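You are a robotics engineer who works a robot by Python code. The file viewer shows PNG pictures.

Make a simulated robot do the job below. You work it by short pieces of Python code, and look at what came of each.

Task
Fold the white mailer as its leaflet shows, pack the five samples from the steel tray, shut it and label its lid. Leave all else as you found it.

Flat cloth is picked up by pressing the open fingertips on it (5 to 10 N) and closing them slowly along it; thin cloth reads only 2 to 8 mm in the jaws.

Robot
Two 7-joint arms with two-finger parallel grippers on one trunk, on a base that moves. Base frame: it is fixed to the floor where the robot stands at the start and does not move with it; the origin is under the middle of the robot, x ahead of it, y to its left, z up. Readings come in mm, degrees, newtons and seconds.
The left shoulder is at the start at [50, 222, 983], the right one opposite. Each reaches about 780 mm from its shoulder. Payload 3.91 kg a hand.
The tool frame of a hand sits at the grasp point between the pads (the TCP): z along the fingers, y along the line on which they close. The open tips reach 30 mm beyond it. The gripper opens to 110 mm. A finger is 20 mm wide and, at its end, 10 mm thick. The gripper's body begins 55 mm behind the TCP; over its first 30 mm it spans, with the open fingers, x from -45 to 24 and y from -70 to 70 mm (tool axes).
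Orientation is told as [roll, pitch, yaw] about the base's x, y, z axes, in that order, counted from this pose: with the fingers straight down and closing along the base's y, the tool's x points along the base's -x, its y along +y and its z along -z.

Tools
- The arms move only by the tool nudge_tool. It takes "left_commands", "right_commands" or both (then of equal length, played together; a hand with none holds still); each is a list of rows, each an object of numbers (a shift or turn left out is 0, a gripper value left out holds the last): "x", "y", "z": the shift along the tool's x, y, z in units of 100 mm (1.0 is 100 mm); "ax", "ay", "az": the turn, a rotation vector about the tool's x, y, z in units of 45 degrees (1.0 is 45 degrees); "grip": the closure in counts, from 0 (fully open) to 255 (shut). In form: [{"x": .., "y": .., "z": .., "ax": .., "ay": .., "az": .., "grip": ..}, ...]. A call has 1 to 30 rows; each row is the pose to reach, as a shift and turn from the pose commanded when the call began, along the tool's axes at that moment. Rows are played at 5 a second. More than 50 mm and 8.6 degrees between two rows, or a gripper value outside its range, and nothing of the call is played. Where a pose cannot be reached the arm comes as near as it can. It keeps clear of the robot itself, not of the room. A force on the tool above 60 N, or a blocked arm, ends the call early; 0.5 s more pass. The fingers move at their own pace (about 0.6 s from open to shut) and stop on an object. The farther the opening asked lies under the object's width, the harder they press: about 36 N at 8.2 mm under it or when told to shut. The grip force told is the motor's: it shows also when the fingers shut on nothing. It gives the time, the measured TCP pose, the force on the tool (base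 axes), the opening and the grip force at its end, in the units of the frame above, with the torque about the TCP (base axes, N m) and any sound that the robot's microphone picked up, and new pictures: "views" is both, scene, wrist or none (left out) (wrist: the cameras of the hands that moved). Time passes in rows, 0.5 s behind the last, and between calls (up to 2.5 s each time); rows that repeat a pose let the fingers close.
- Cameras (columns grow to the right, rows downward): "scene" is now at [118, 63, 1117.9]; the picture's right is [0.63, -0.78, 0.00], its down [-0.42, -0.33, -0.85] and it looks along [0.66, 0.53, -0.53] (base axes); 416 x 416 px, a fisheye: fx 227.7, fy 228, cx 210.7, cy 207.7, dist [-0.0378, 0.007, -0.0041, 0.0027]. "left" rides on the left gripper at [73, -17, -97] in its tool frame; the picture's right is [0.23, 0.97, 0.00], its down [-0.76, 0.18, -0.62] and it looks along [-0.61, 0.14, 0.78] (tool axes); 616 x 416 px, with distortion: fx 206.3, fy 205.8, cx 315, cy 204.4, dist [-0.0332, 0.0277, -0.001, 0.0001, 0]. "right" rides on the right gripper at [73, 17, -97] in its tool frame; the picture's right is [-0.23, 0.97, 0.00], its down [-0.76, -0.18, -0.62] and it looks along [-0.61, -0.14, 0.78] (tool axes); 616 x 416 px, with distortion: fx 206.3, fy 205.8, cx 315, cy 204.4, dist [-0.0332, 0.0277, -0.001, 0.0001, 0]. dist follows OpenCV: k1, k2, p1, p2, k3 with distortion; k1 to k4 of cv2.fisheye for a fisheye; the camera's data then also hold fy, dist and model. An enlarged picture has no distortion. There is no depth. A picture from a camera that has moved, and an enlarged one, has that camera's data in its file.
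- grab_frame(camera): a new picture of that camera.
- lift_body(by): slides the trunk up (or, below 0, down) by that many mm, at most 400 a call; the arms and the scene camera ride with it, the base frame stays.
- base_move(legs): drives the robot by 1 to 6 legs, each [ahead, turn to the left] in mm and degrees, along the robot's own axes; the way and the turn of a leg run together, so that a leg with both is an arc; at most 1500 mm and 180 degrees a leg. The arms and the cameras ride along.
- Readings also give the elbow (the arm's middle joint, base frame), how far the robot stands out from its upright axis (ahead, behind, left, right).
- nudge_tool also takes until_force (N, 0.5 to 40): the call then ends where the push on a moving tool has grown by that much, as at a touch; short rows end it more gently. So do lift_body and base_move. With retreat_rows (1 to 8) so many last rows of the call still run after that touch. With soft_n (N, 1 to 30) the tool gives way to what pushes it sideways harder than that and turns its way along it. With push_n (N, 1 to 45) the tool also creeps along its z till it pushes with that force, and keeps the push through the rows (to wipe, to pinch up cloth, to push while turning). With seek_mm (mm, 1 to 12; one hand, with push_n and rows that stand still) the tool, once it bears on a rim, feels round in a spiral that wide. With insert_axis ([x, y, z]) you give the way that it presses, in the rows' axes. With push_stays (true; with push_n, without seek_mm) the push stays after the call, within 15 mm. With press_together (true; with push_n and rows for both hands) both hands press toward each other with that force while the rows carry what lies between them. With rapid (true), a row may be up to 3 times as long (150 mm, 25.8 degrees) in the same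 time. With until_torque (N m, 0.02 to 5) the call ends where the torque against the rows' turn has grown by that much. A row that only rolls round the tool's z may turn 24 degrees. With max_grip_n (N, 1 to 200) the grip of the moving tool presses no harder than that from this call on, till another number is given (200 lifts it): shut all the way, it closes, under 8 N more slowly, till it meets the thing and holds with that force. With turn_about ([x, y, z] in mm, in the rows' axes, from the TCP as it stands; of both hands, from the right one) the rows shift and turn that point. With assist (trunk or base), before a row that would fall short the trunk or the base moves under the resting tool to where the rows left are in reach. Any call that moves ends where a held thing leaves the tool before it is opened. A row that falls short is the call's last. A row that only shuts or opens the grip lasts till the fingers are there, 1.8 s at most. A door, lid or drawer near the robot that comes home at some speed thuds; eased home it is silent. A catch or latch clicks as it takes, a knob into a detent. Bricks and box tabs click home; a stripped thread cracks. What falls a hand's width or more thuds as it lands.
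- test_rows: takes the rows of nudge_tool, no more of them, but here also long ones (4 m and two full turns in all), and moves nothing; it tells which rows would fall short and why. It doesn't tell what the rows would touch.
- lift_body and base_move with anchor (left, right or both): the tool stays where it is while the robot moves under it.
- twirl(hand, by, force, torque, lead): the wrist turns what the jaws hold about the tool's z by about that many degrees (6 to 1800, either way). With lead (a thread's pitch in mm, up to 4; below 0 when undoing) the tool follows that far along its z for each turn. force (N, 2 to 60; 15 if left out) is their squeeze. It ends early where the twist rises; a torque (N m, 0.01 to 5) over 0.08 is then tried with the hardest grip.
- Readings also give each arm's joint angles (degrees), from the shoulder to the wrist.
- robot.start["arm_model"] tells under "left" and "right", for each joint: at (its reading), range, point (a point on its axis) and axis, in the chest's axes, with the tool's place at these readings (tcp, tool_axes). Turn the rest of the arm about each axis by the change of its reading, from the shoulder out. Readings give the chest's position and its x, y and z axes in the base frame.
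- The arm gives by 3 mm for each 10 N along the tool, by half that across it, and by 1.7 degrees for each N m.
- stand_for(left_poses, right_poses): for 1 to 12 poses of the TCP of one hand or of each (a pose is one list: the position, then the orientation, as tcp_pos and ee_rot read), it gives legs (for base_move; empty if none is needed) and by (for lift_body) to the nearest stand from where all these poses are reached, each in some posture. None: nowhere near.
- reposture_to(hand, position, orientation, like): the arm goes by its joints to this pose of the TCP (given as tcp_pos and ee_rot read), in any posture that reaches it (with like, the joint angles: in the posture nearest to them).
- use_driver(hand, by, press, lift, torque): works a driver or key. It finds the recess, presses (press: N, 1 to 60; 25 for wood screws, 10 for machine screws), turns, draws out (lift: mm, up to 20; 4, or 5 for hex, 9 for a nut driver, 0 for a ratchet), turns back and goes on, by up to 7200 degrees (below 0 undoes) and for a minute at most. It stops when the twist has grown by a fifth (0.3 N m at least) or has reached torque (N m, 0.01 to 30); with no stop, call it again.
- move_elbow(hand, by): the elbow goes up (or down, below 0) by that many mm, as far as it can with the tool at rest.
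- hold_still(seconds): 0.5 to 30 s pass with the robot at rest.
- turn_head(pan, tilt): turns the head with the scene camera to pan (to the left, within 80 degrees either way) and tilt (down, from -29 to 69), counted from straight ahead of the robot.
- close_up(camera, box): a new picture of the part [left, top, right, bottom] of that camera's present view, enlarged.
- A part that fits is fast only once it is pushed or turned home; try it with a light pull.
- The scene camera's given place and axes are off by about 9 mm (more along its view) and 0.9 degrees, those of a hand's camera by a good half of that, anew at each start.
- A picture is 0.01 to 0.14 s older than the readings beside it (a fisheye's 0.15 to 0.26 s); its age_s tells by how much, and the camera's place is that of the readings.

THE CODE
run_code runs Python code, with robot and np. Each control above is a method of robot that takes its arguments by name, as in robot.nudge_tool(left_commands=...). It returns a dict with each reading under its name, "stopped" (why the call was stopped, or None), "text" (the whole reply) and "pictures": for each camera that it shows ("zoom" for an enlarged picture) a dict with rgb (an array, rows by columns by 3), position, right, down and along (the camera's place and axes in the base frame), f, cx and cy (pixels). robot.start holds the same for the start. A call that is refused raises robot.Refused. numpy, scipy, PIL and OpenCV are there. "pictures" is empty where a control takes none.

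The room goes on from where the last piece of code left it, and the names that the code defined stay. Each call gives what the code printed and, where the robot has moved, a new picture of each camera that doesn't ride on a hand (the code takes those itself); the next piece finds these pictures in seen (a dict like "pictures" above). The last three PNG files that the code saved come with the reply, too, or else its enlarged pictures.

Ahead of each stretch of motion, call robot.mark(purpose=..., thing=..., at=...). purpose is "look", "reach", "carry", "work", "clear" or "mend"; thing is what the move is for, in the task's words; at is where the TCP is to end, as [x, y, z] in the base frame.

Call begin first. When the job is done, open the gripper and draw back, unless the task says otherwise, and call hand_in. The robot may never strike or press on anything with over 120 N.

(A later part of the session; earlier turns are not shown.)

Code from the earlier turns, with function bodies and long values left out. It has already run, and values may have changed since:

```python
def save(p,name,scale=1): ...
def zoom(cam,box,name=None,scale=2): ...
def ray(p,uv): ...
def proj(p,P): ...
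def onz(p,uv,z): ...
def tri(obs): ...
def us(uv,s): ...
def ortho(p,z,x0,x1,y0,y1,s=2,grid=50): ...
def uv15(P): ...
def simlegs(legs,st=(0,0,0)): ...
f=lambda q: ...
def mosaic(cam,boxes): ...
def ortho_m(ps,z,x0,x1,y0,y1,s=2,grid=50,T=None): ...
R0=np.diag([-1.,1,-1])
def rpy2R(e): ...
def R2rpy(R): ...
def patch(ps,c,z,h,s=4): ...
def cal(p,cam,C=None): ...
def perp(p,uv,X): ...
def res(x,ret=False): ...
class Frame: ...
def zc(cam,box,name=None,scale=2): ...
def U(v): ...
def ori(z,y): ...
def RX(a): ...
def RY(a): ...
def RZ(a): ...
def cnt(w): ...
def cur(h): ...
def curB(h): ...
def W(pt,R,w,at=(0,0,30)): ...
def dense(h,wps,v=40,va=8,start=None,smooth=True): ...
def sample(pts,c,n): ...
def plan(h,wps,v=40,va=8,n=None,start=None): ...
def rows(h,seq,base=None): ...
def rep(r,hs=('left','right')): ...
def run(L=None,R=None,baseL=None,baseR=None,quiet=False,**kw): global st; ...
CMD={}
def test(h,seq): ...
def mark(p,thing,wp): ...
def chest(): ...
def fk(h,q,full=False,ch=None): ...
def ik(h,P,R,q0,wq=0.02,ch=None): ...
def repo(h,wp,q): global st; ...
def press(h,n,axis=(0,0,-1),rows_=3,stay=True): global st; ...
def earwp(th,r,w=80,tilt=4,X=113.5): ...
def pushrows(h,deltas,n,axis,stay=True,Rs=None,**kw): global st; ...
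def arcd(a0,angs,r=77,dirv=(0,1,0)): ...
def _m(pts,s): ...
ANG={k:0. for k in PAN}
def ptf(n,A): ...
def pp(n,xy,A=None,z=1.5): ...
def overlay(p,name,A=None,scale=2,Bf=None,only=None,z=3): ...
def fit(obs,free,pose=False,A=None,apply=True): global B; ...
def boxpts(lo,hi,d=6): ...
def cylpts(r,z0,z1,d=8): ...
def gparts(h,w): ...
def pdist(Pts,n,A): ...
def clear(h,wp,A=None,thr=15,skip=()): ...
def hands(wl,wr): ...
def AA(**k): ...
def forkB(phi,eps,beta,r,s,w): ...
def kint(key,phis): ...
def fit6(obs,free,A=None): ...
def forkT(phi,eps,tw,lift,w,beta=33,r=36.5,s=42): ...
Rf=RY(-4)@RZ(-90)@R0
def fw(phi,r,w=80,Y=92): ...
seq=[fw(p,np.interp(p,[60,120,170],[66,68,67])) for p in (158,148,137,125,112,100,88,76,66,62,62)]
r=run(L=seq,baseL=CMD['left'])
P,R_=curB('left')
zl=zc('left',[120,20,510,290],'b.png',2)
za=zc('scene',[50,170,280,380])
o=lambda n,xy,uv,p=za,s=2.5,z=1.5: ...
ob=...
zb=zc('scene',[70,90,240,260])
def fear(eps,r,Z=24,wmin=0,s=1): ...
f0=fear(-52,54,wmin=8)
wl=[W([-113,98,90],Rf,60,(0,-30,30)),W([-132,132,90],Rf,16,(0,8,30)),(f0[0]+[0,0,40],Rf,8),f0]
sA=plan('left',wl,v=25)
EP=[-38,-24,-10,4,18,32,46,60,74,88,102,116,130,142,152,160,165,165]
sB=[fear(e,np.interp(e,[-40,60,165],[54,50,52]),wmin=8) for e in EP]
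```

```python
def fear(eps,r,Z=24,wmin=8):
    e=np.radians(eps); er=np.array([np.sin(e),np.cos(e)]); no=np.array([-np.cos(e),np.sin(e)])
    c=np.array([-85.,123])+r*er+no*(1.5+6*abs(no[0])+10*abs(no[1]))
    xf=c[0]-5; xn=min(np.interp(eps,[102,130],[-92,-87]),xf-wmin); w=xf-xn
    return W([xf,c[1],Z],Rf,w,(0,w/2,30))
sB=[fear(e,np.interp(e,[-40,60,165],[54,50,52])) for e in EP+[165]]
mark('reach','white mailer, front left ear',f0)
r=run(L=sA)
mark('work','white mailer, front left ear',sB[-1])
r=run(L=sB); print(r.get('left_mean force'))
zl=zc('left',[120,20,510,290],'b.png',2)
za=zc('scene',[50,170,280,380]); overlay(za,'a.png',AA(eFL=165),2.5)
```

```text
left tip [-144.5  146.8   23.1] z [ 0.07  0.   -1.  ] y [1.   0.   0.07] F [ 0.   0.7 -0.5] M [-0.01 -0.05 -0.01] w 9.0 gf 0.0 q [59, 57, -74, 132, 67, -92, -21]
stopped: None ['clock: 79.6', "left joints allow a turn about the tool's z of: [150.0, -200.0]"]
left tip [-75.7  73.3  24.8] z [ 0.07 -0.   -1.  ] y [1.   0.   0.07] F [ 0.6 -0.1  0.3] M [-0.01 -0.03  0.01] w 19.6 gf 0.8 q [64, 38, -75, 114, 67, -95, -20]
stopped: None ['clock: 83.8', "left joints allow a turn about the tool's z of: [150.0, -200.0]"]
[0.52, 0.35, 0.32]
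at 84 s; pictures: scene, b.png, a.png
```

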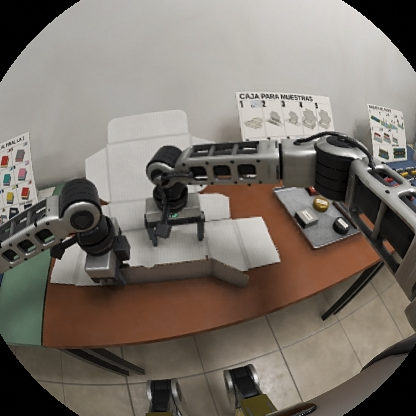

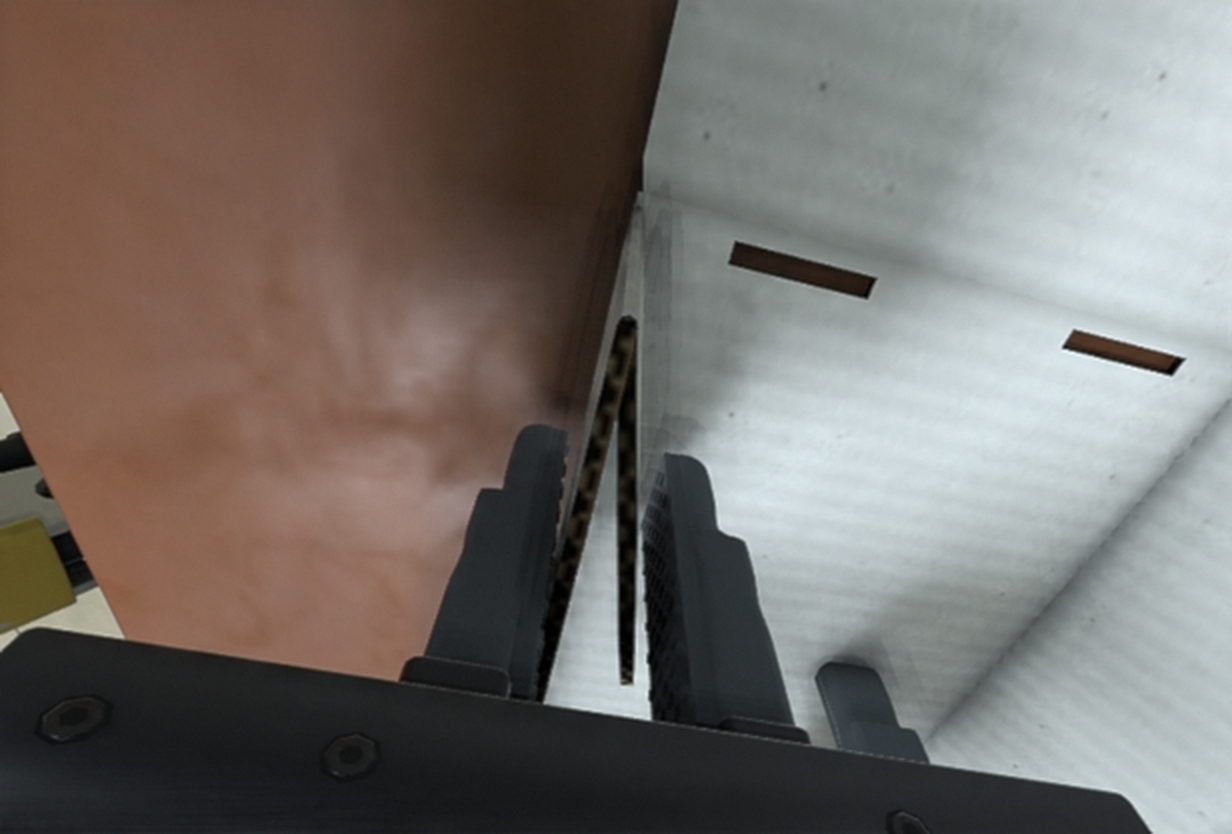

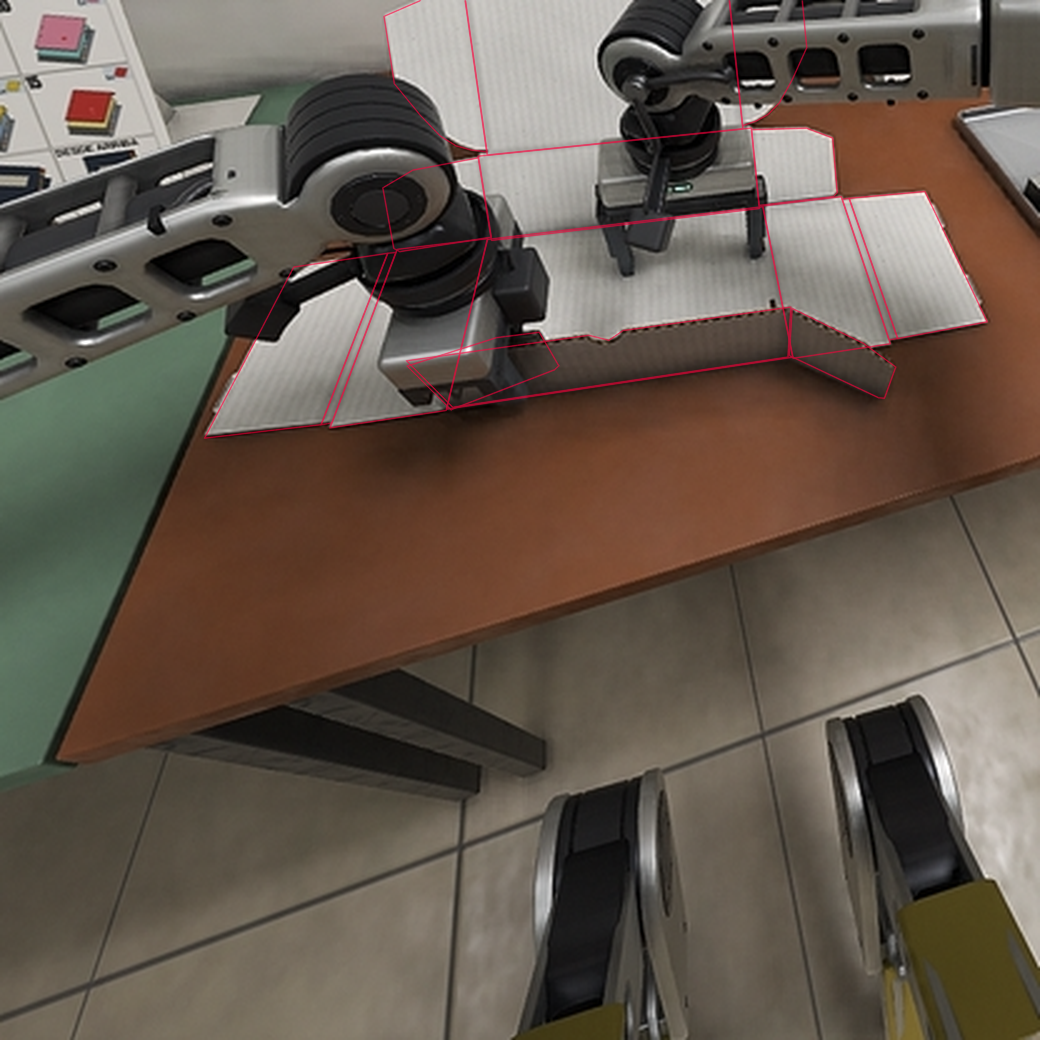

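```python
Rb=RZ(14)@RX(-40)@RZ(-90)@R0
P,R_=curB('left')
wl=[(P+[8,0,10],R_,40),(P+[14,0,66],R_,50),W([20,165,110],RX(-18)@Rf,20),W([110,222,88],Rb,0),W([132,204,62],Rb,0),W([133,178,36],Rb,0)]
sA=plan('left',wl,v=30)
A=AA(eFL=80)
for s_ in sA[3:]: print(clear('left',s_,A,thr=10))
path=[(30,(108,172,36)),(35,(88,168,39)),(60,(70,156,47)),(90,(60,135,52)),(120,(60,110,53)),(140,(66,95,50)),(152,(76,86,46))]
for e,p in path: print(e,clear('left',W(p,Rb,0),AA(eFL=80,eBL=e,back=62),thr=12),round(hands(W(p,Rb,0),(*curB('right'),100))))
test('left',sA+[W(p,Rb,0) for e,p in path])
```

```text
[]
[]
[]
[]
[]
[]
[]
[]
[]
['f-/eBL 5']
30 ['f-/eBL 6'] 164
35 ['f+/eBL 7', 'f-/eBL 0'] 154
60 ['f+/eBL 4', 'f-/eBL 0'] 137
90 ['f+/eBL 3', 'f-/eBL 1'] 115
120 ['f+/eBL 1', 'f-/eBL 3'] 91
140 ['f+/eBL 0', 'f-/eBL 5'] 78
152 ['f+/eBL 0', 'f-/eBL 2', 'body/wL 7'] 74
left every row is in reach
at 84 s; pictures: scene
```

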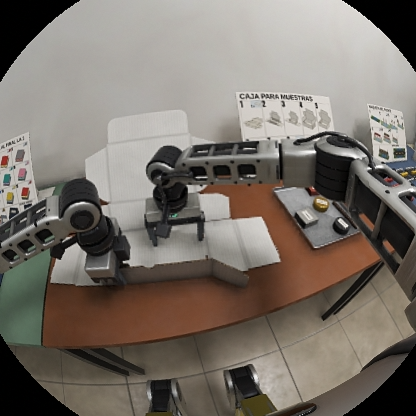

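```python
wl[-2]=W([136,206,60],Rb,0); wl[-1]=W([135,182,36],Rb,0)
sA=plan('left',wl,v=30)
mark('reach','white mailer, back left ear',wl[-1])
r=run(L=sA)
za=zc('scene',[40,160,200,320]); overlay(za,'a.png',AA(eFL=80),2.5)
zl=zc('left',[120,20,510,290],'b.png',2)
```

```text
left tip [133.8 180.6  34.9] z [ 0.15 -0.62 -0.77] y [0.97 0.24 0.  ] F [ 1.3  0.2 -0.1] M [-0.02  0.    0.03] w 0.0 gf 26.2 q [64, 31, -51, 43, 96, -79, -78]
stopped: None ['clock: 86.9', "left joints allow a turn about the tool's z of: [90.0, -250.0]"]
at 87 s; pictures: scene, a.png, b.png
```

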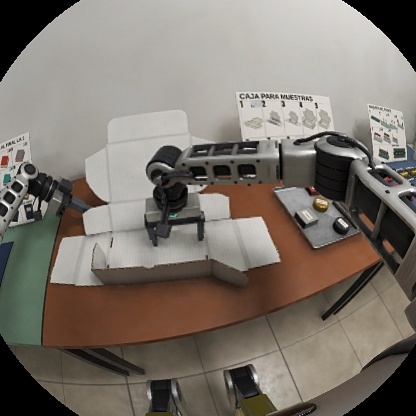

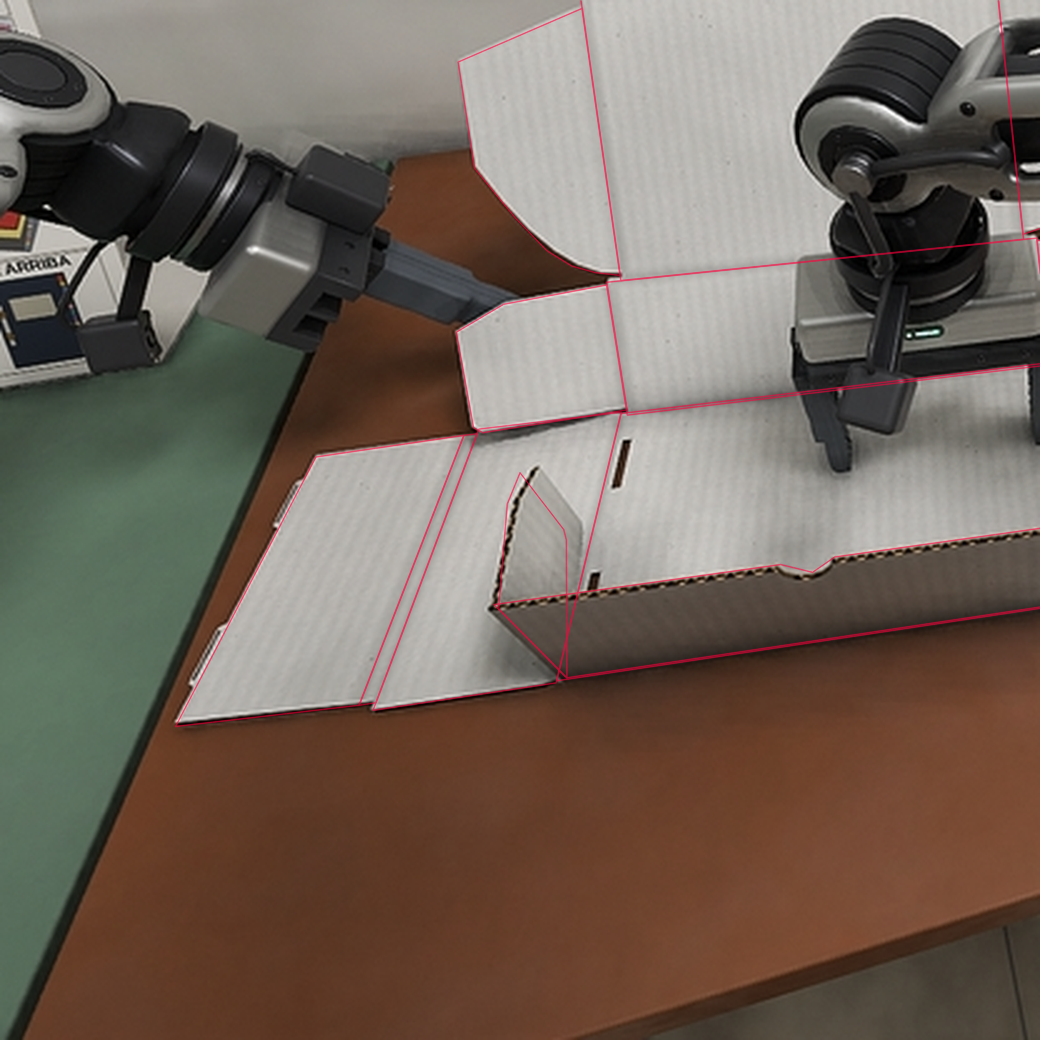

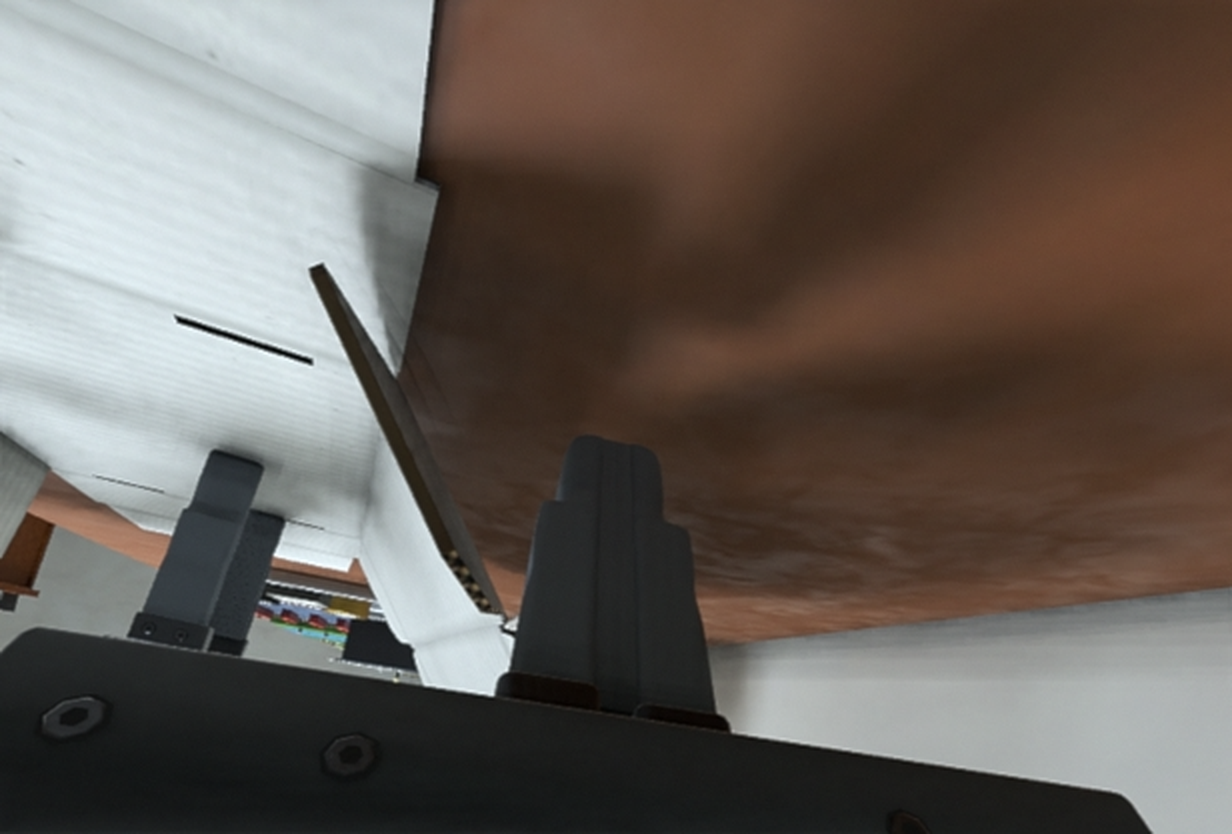

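```python
ANG.update(eFL=85)
sB=plan('left',[W(p,Rb,0) for e,p in path[:6]],v=12)
mark('work','white mailer, back left ear',W(path[-1][1],Rb,0))
r=run(L=sB+[sB[-1]]*2); print(r.get('left_mean force'))
za=zc('scene',[40,110,210,300]); overlay(za,'a.png',AA(eBL=135),2.5)
zl=zc('left',[120,20,510,290],'b.png',2)
```

```text
left tip [67.3 95.2 51.5] z [ 0.16 -0.63 -0.76] y [0.97 0.24 0.  ] F [-0.1  0.2  0.4] M [-0.03  0.01  0.  ] w 0.0 gf 26.7 q [55, 41, -54, 80, 94, -70, -52]
stopped: None ['clock: 90.3', "left joints allow a turn about the tool's z of: [120.0, -220.0]"]
[-0.35, 0.83, 0.28]
at 90 s; pictures: scene, a.png, b.png
```

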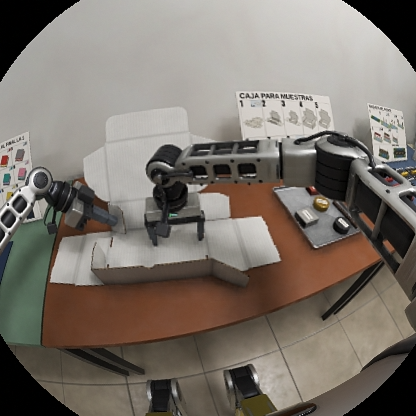

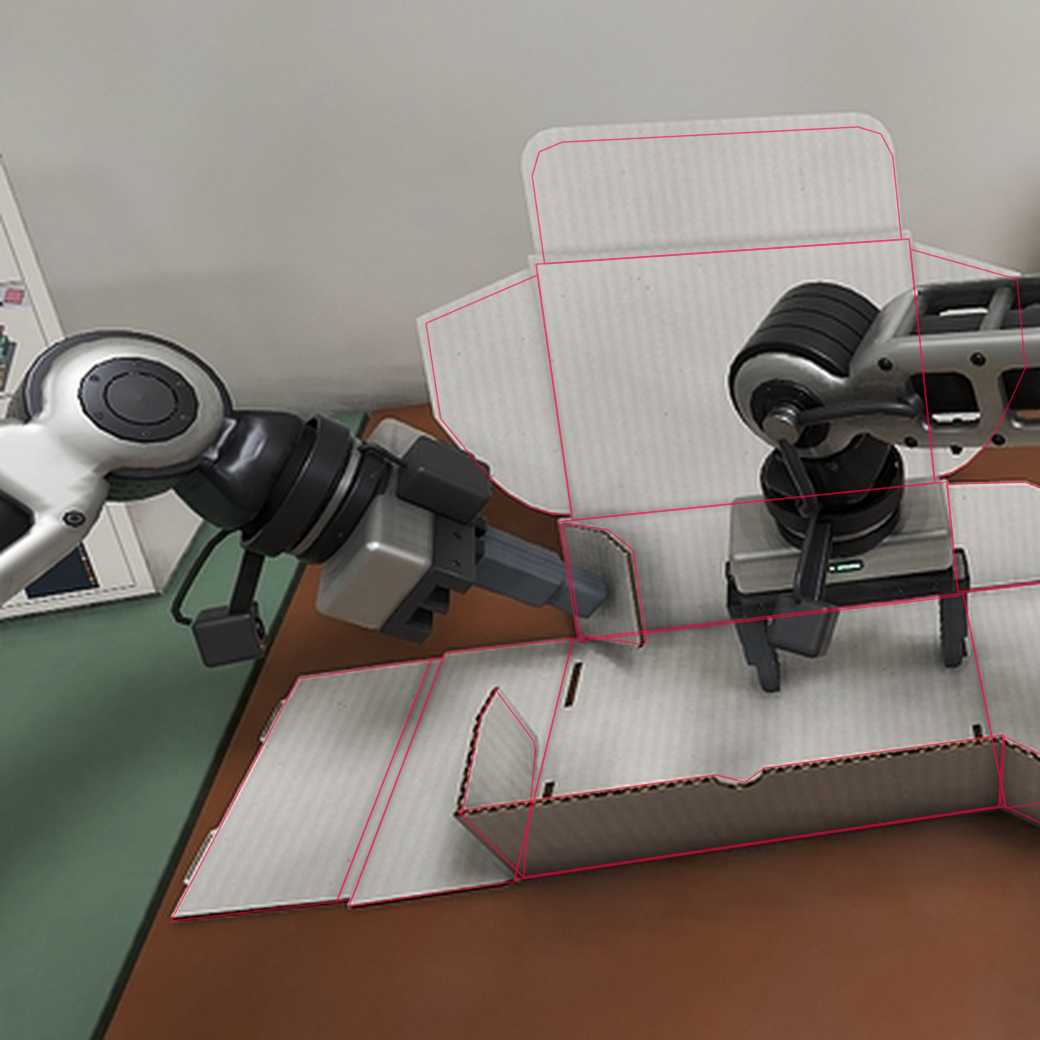

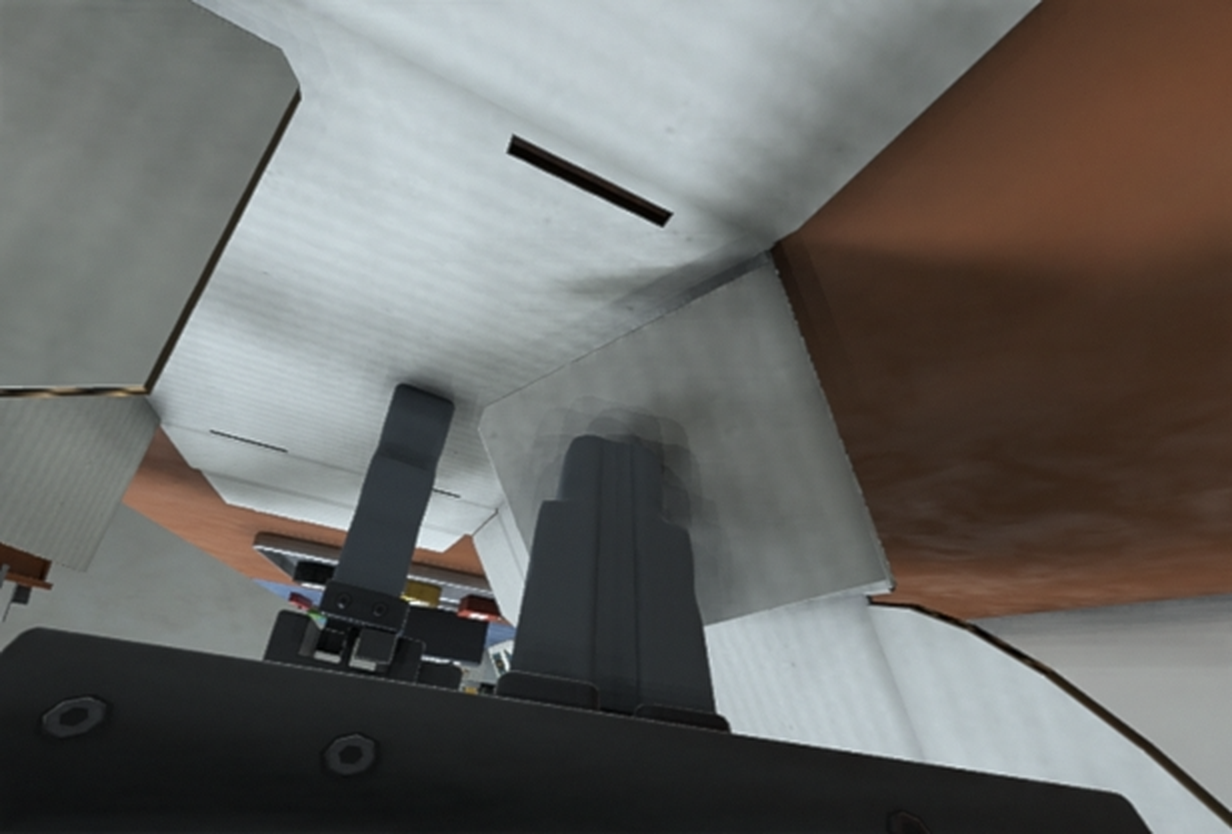

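```python
e1=W([83,81,43],Rb,0)
print(clear('left',e1,AA(eBL=160,back=55),thr=14))
r=run(L=plan('left',[W([75,87,47],Rb,0),e1],v=8),baseL=CMD['left'])
za=zc('scene',[70,150,170,260]); overlay(za,'c.png',AA(eBL=160),2)
Rs=RX(-4)@R0
wl=[W([62,102,54],Rb,0),W([52,150,66],Rb,0),W([35,215,85],RZ(0)@RX(-25)@RZ(-45)@R0,30),W([0,291,40],Rs,70,(0,35,30)),W([0,291,8],Rs,70,(0,35,30))]
sA=plan('left',wl,v=30)
for s_ in sA[3:]: print(clear('left',s_,AA(eBL=80),thr=8),end='')
mark('reach','white mailer, left side wall',wl[-1])
r=run(L=sA)
za=zc('scene',[35,160,195,320]); overlay(za,'a.png',AA(eBL=80),2.5)
zl=zc('left',[300,100,480,220],'b.png',2)
```

```text
['f+/back 11', 'f+/eBL 0', 'f-/eBL 5', 'body/wL 12']
left tip [83.6 80.7 41.6] z [ 0.15 -0.63 -0.76] y [0.97 0.24 0.  ] F [-0.   1.6  0.2] M [0.   0.01 0.02] w 0.0 gf 26.5 q [57, 36, -55, 75, 92, -70, -54]
stopped: None ['clock: 91.5', "left joints allow a turn about the tool's z of: [110.0, -220.0]"]
[][][][][][][][][][][]['f+/table 7', 'f+/inL 7']left tip [  1.1 257.3  12.7] z [ 0.   -0.07 -1.  ] y [-0.    1.   -0.07] F [ 0.2  0.6 -0.7] M [0.04 0.02 0.  ] w 70.0 gf 0.1 q [61, 53, -66, 89, 76, -88, 30]
stopped: None ['clock: 95.4', "left joints allow a turn about the tool's z of: [200.0, -140.0]"]
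at 95 s; pictures: scene, c.png, a.png, b.png
```

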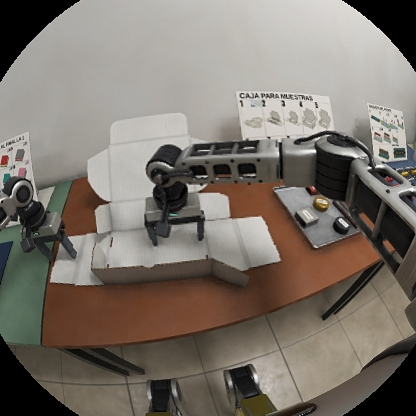

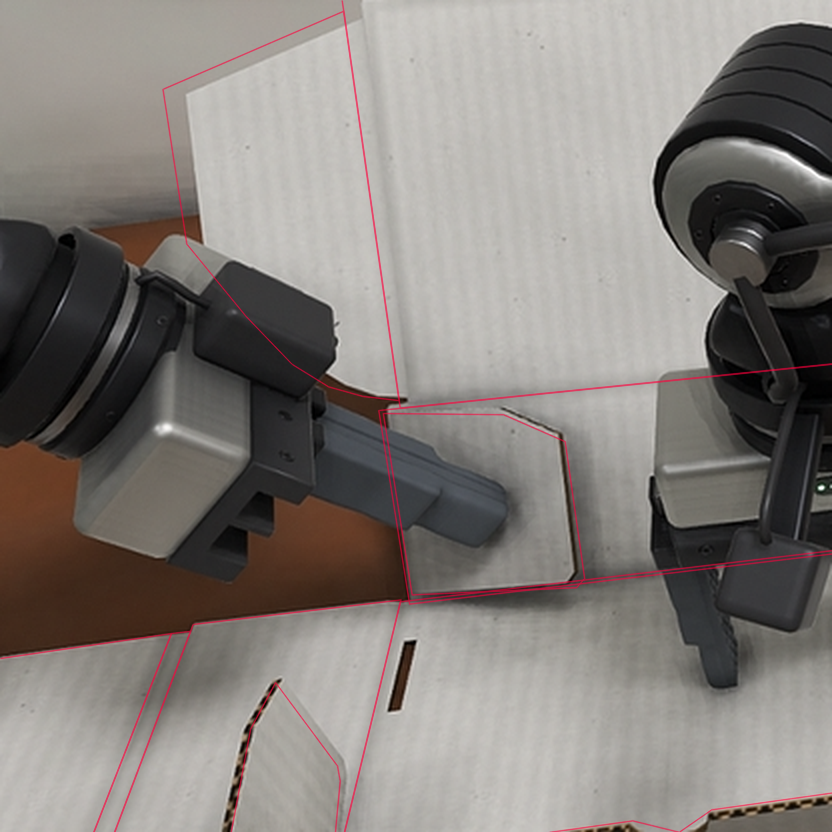

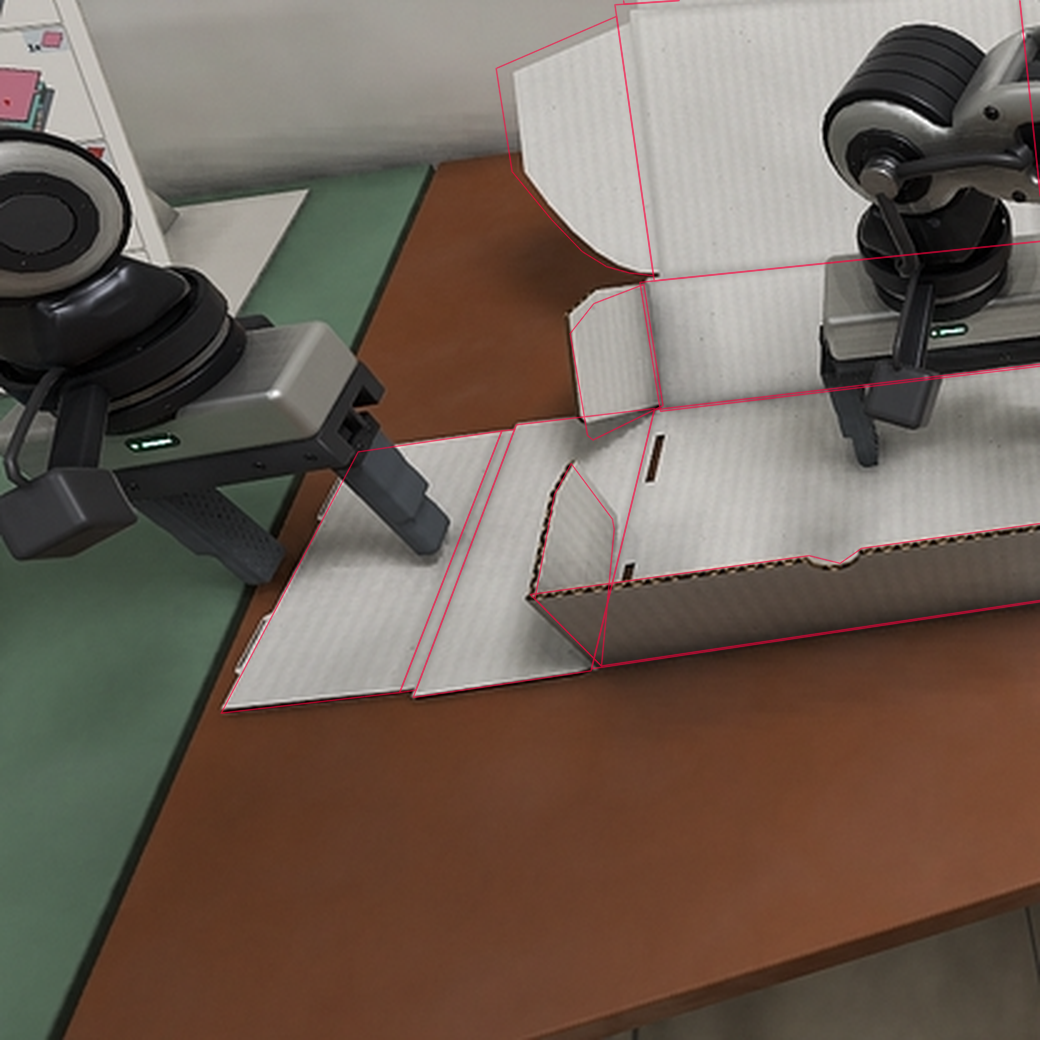

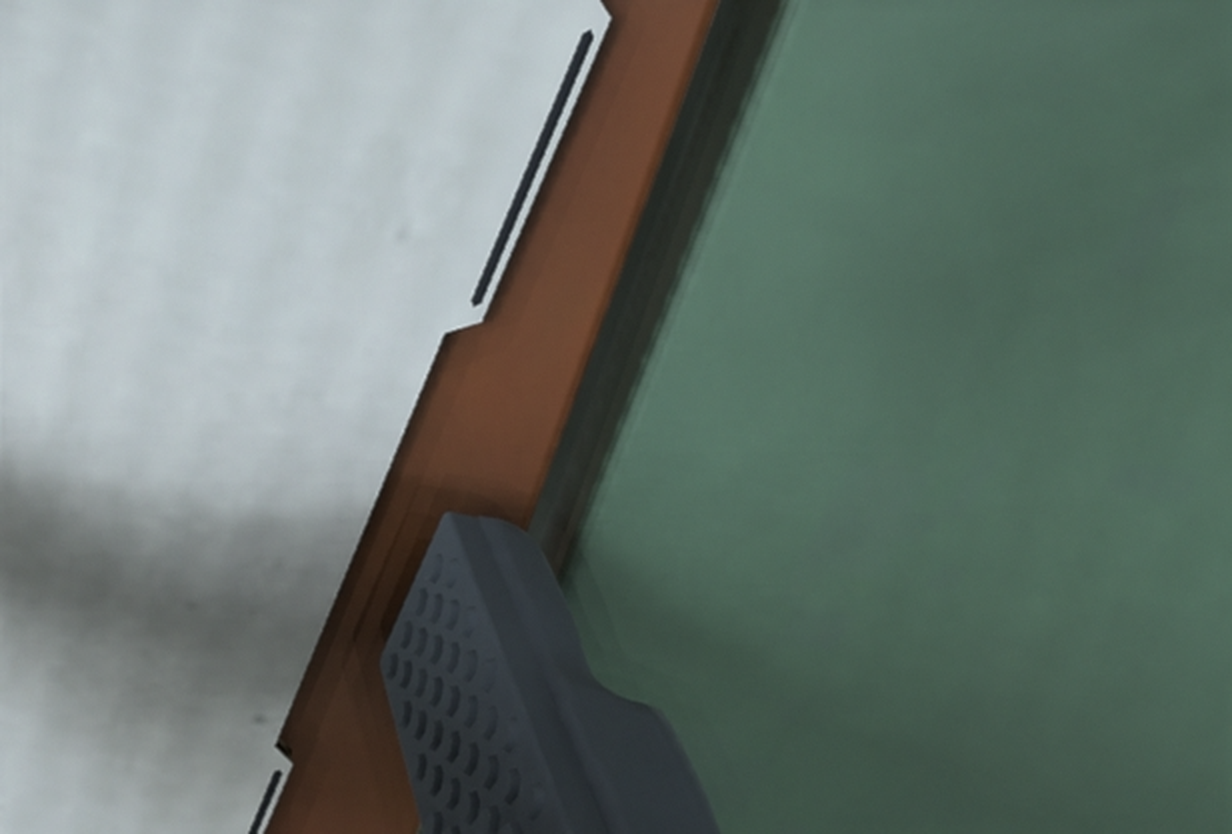

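```python
o=lambda n,xy,uv,p=za,s=2.5,z=3:(p,n,xy,z,us(uv,s))
fit([o('wL',(287,183),(513,74)),o('lid',(317.5,115),(630,9)),o('back',(160,115),(658,275)),o('eBL',(141.5,200),(569,315)),o('eBL',(84.5,196),(585,421))],['back','eBL'],A=AA(eBL=80))
wp=W([0,290.5,-3],Rs,70,(0,35,30))
r=run(L=plan('left',[wp],v=2),until_force=2.5)
P,R_=curB('left'); e=P+R_@[0,35,30]; print('pad edge',e)
mark('work','white mailer, left side wall',W([0,200,120],Rs,70,(0,35,30)))
d0=np.array([0,288.5-e[1],0])
D,ax=arcd(0,[0.8,2,4,6.5,9,12,12],160.5,(0,1,0))
r=pushrows('left',[d0]*5+[d0+d for d in D],6,(0,-1,-0.05))
P,R_=curB('left'); print('pad edge',P+R_@[0,35,30]); rep(r,['right'])
za=zc('scene',[35,160,195,320]); overlay(za,'a.png',AA(outL=12),2.5)
```

```text
{'back': 49.1, 'eBL': 78.2} pose [614.97 543.24] 10.28 res [0.7 3.5 1.7 1.3 2.6]
left tip [ -1.1 254.6   4.1] z [-0.   -0.08 -1.  ] y [-0.01  1.   -0.07] F [-0.4 -0.2  0.7] M [0.02 0.03 0.01] w 70.0 gf 0.1 q [60, 53, -66, 88, 76, -88, 30]
stopped: stopped in row 7 (left hand): the force on the tool changed by as much as was asked; the commanded pose now lies on the row's line, as far along as the tool got ['clock: 97.4', "left joints allow a turn about the tool's z of: [200.0, -140.0]", "stopped in row 7 (left hand): the force on the tool changed by as much as was asked; the commanded pose now lies on the row's line, as far along as the tool got"]
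pad edge [ -1.47 289.5    1.46]
left tip [ -1.1 247.2  37. ] z [-0.   -0.06 -1.  ] y [-0.01  1.   -0.06] F [ 0.3  4.8 -0.4] M [ 0.16  0.03 -0.02] w 70.6 gf 1.8 q [63, 53, -64, 91, 77, -92, 32]
stopped: None ['clock: 100.1', "left joints allow a turn about the tool's z of: [200.0, -140.0]"]
pad edge [ -1.28 282.17  34.76]
right tip [ 28.1 -55.2   2.6] z [ 0.06  0.   -1.  ] y [-0.01  1.    0.  ] F [-1.2 -1.8 25.5] M [-0.25  0.23 -0.29] w 100.3 gf 0.1 q [82, 11, -98, 75, -98, 77, -113]
stopped: None ['clock: 100.1', "left joints allow a turn about the tool's z of: [200.0, -140.0]"]
at 100 s; pictures: scene, a.png
```

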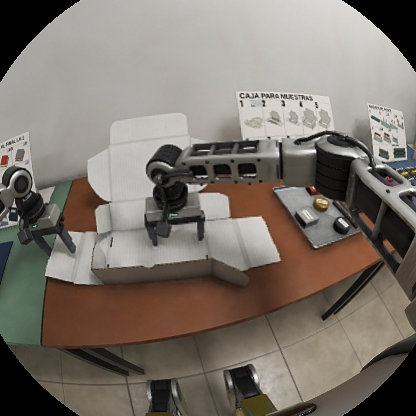

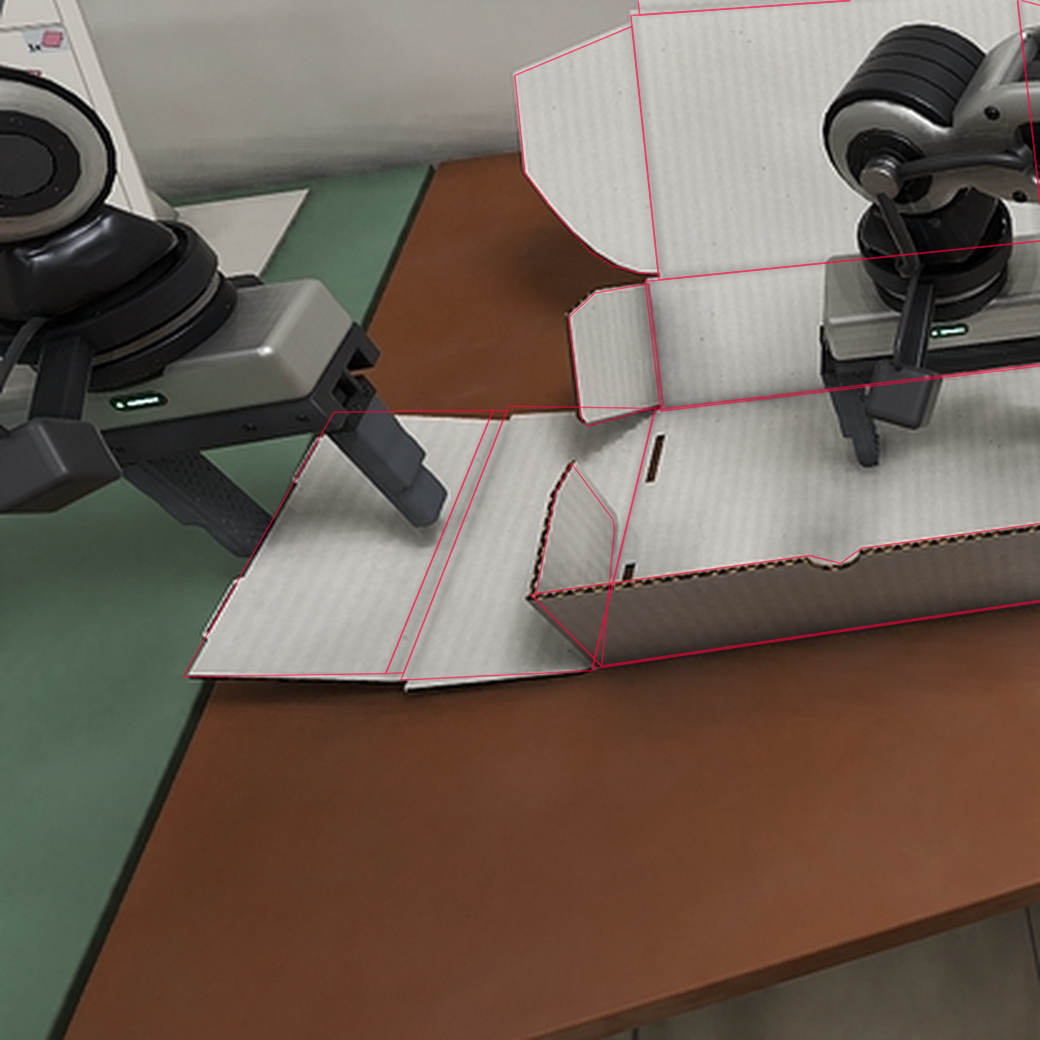

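```python
def SA(O,psi,n='L',**k): return AA(**{'out'+n:O,'br'+n:psi/2,'in'+n:psi/2},**k)
def spt(O,psi,r=76,z=0,n='L'):
    s=1 if n=='L' else -1
    return pp('in'+n,(0,(211+r)*s),SA(O,psi,n),z=z)
print(spt(6,12,z=1))
kp=[(10,17,76,1),(20,26,76,1),(31,35,76,.8),(41,44,75,0),(48,58,72,0),(46,72,69,0),(41,86,67,0),(35,100,66,0)]
wl=[W(spt(O,p,r,z),Rs,70,(0,35,30)) for O,p,r,z in kp]
for k,w_ in zip(kp,wl): print(k,spt(*k).round(),clear('left',w_,SA(*k[:2]),thr=10,skip=('inL',)),round(hands(w_,(*curB('right'),100))))
seq=plan('left',wl[:4],v=11)
r=run(L=seq); P,R_=curB('left'); print('pad edge',P+R_@[0,35,30])
za=zc('scene',[25,150,195,320]); overlay(za,'a.png',SA(41,44),2.5)
zl=zc('left',[200,60,500,260],'b.png',2)
```

```text
[  0.   282.86  34.07]
(10, 17, 76, 1) [  0. 277.  51.] [] 167
(20, 26, 76, 1) [  0. 258.  86.] [] 152
(31, 35, 76, 0.8) [  0. 229. 116.] [] 134
(41, 44, 75, 0) [  0. 196. 133.] [] 105
(48, 58, 72, 0) [  0. 162. 136.] [] 71
(46, 72, 69, 0) [  0. 150. 126.] [] 58
(41, 86, 67, 0) [  0. 147. 114.] [] 53
(35, 100, 66, 0) [  0. 145. 101.] [] 51
left tip [  1.4 159.8 135.9] z [ 0.   -0.08 -1.  ] y [ 0.    1.   -0.08] F [ 0.2 -0.6 -0.5] M [-0.03 -0.04  0.01] w 69.8 gf 0.1 q [76, 43, -64, 95, 84, -104, 46]
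stopped: None ['clock: 103.1', "left joints allow a turn about the tool's z of: [210.0, -120.0]"]
pad edge [  1.45 194.73 133.2 ]
at 103 s; pictures: scene, a.png, b.png
```

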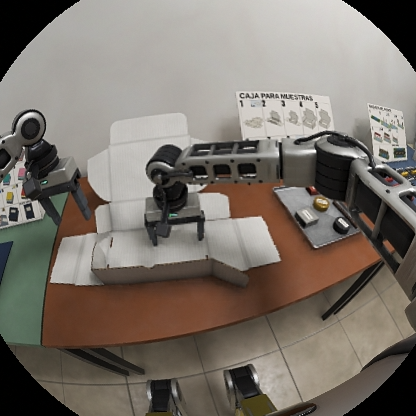

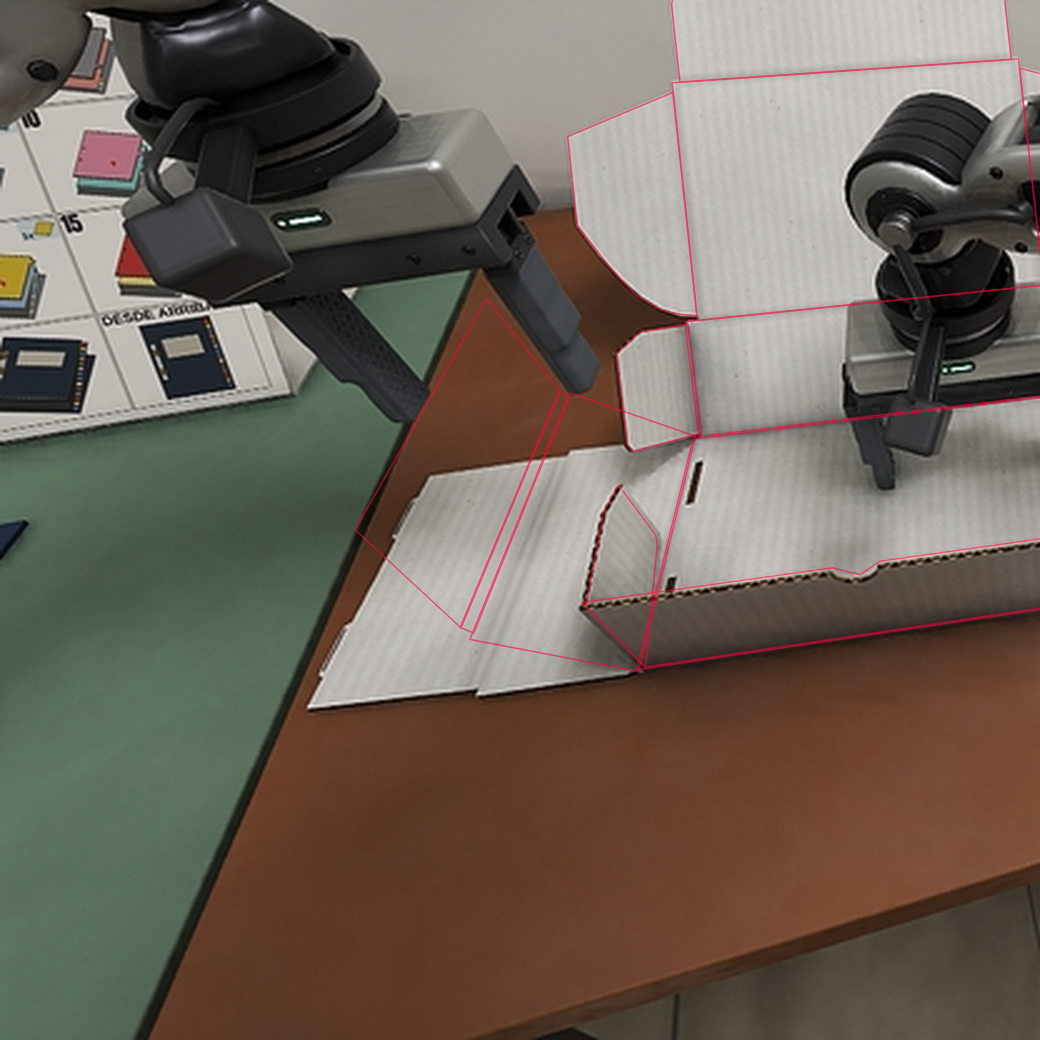

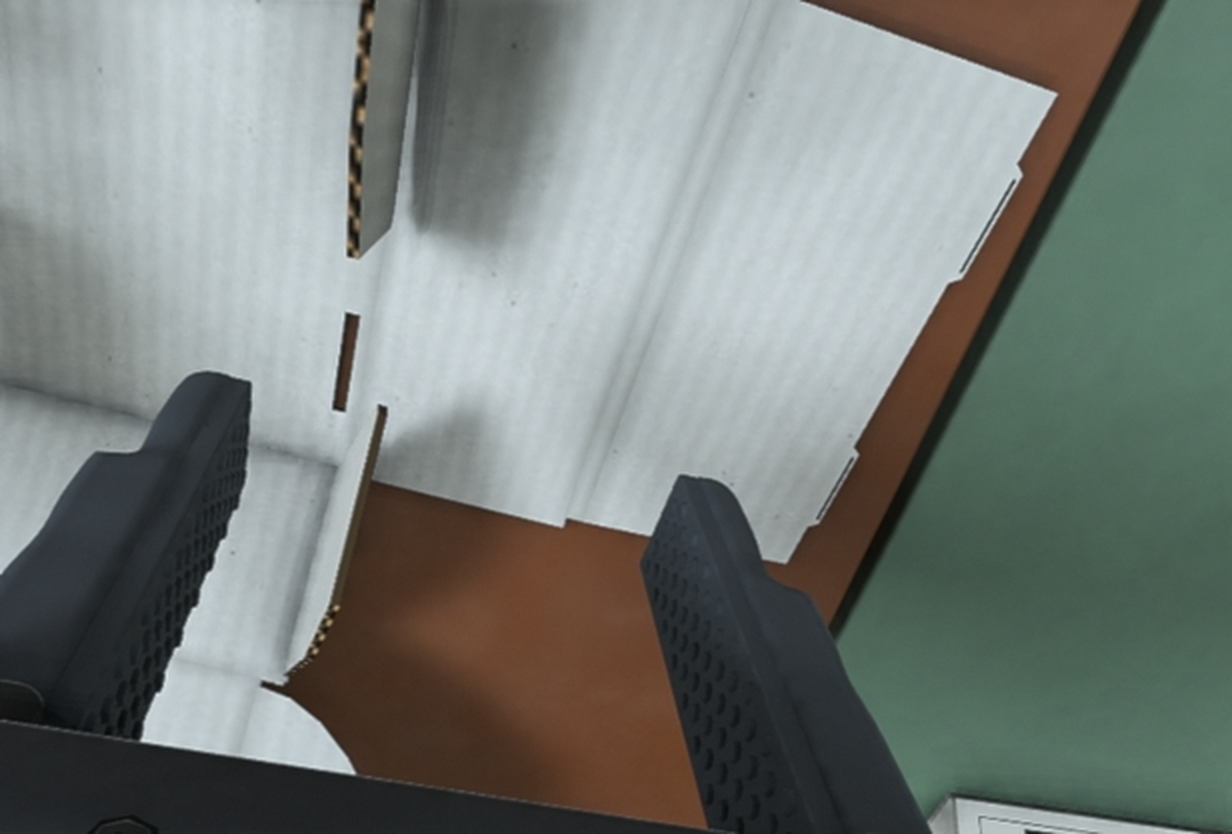

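```python
Rs=RX(-3)@R0; ws=90
wl=[W([0,285,50],Rs,ws,(0,ws/2,30)),W([0,290.5,7],Rs,ws,(0,ws/2,30))]
mark('mend','white mailer, left side wall',wl[-1])
r=run(L=plan('left',wl,v=30),quiet=True)
r=run(L=plan('left',[W([0,290.5,-4],Rs,ws,(0,ws/2,30))],v=2),until_force=3)
P,R_=curB('left'); e=P+R_@[0,ws/2,30]; print('pad edge',e)
mark('work','white mailer, left side wall',W([0,200,120],Rs,ws,(0,ws/2,30)))
d0=np.array([0,288-e[1],0])
pts=[spt(O,p,76,1)-spt(0,0,76,1) for O,p in [(.5,1),(1.5,2),(3,5),(5,8),(7,12),(9,16),(11,19),(13,22),(15,25)]]
r=pushrows('left',[d0]*5+[d0+d for d in pts],7,(0,-1,-0.15))
P,R_=curB('left'); print('pad edge',P+R_@[0,ws/2,30],spt(15,25,76,1))
za=zc('scene',[25,150,195,320]); overlay(za,'a.png',SA(15,25),2.5)
zl=zc('left',[330,130,450,210],'b.png',2)
```

```text
left tip [ -0.6 245.9   3.5] z [ 0.   -0.06 -1.  ] y [-0.    1.   -0.06] F [ 0.5 -0.3  1.3] M [ 0.01 -0.01  0.  ] w 90.0 gf 0.0 q [61, 52, -67, 89, 76, -88, 32]
stopped: stopped in row 6 (left hand): the force on the tool changed by as much as was asked; the commanded pose now lies on the row's line, as far along as the tool got ['clock: 106.7', "left joints allow a turn about the tool's z of: [200.0, -140.0]", "stopped in row 6 (left hand): the force on the tool changed by as much as was asked; the commanded pose now lies on the row's line, as far along as the tool got"]
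pad edge [ -0.72 290.8    0.78]
left tip [ -0.2 218.9  74.5] z [ 0.   -0.06 -1.  ] y [-0.    1.   -0.06] F [ 0.6  0.6 -0.9] M [-0.01 -0.01 -0.02] w 90.0 gf 0.1 q [68, 50, -63, 94, 79, -98, 37]
stopped: None ['clock: 110.0', "left joints allow a turn about the tool's z of: [210.0, -140.0]"]
pad edge [ -0.33 263.8   71.78] [  0.   266.11  73.26]
at 110 s; pictures: scene, a.png, b.png
```

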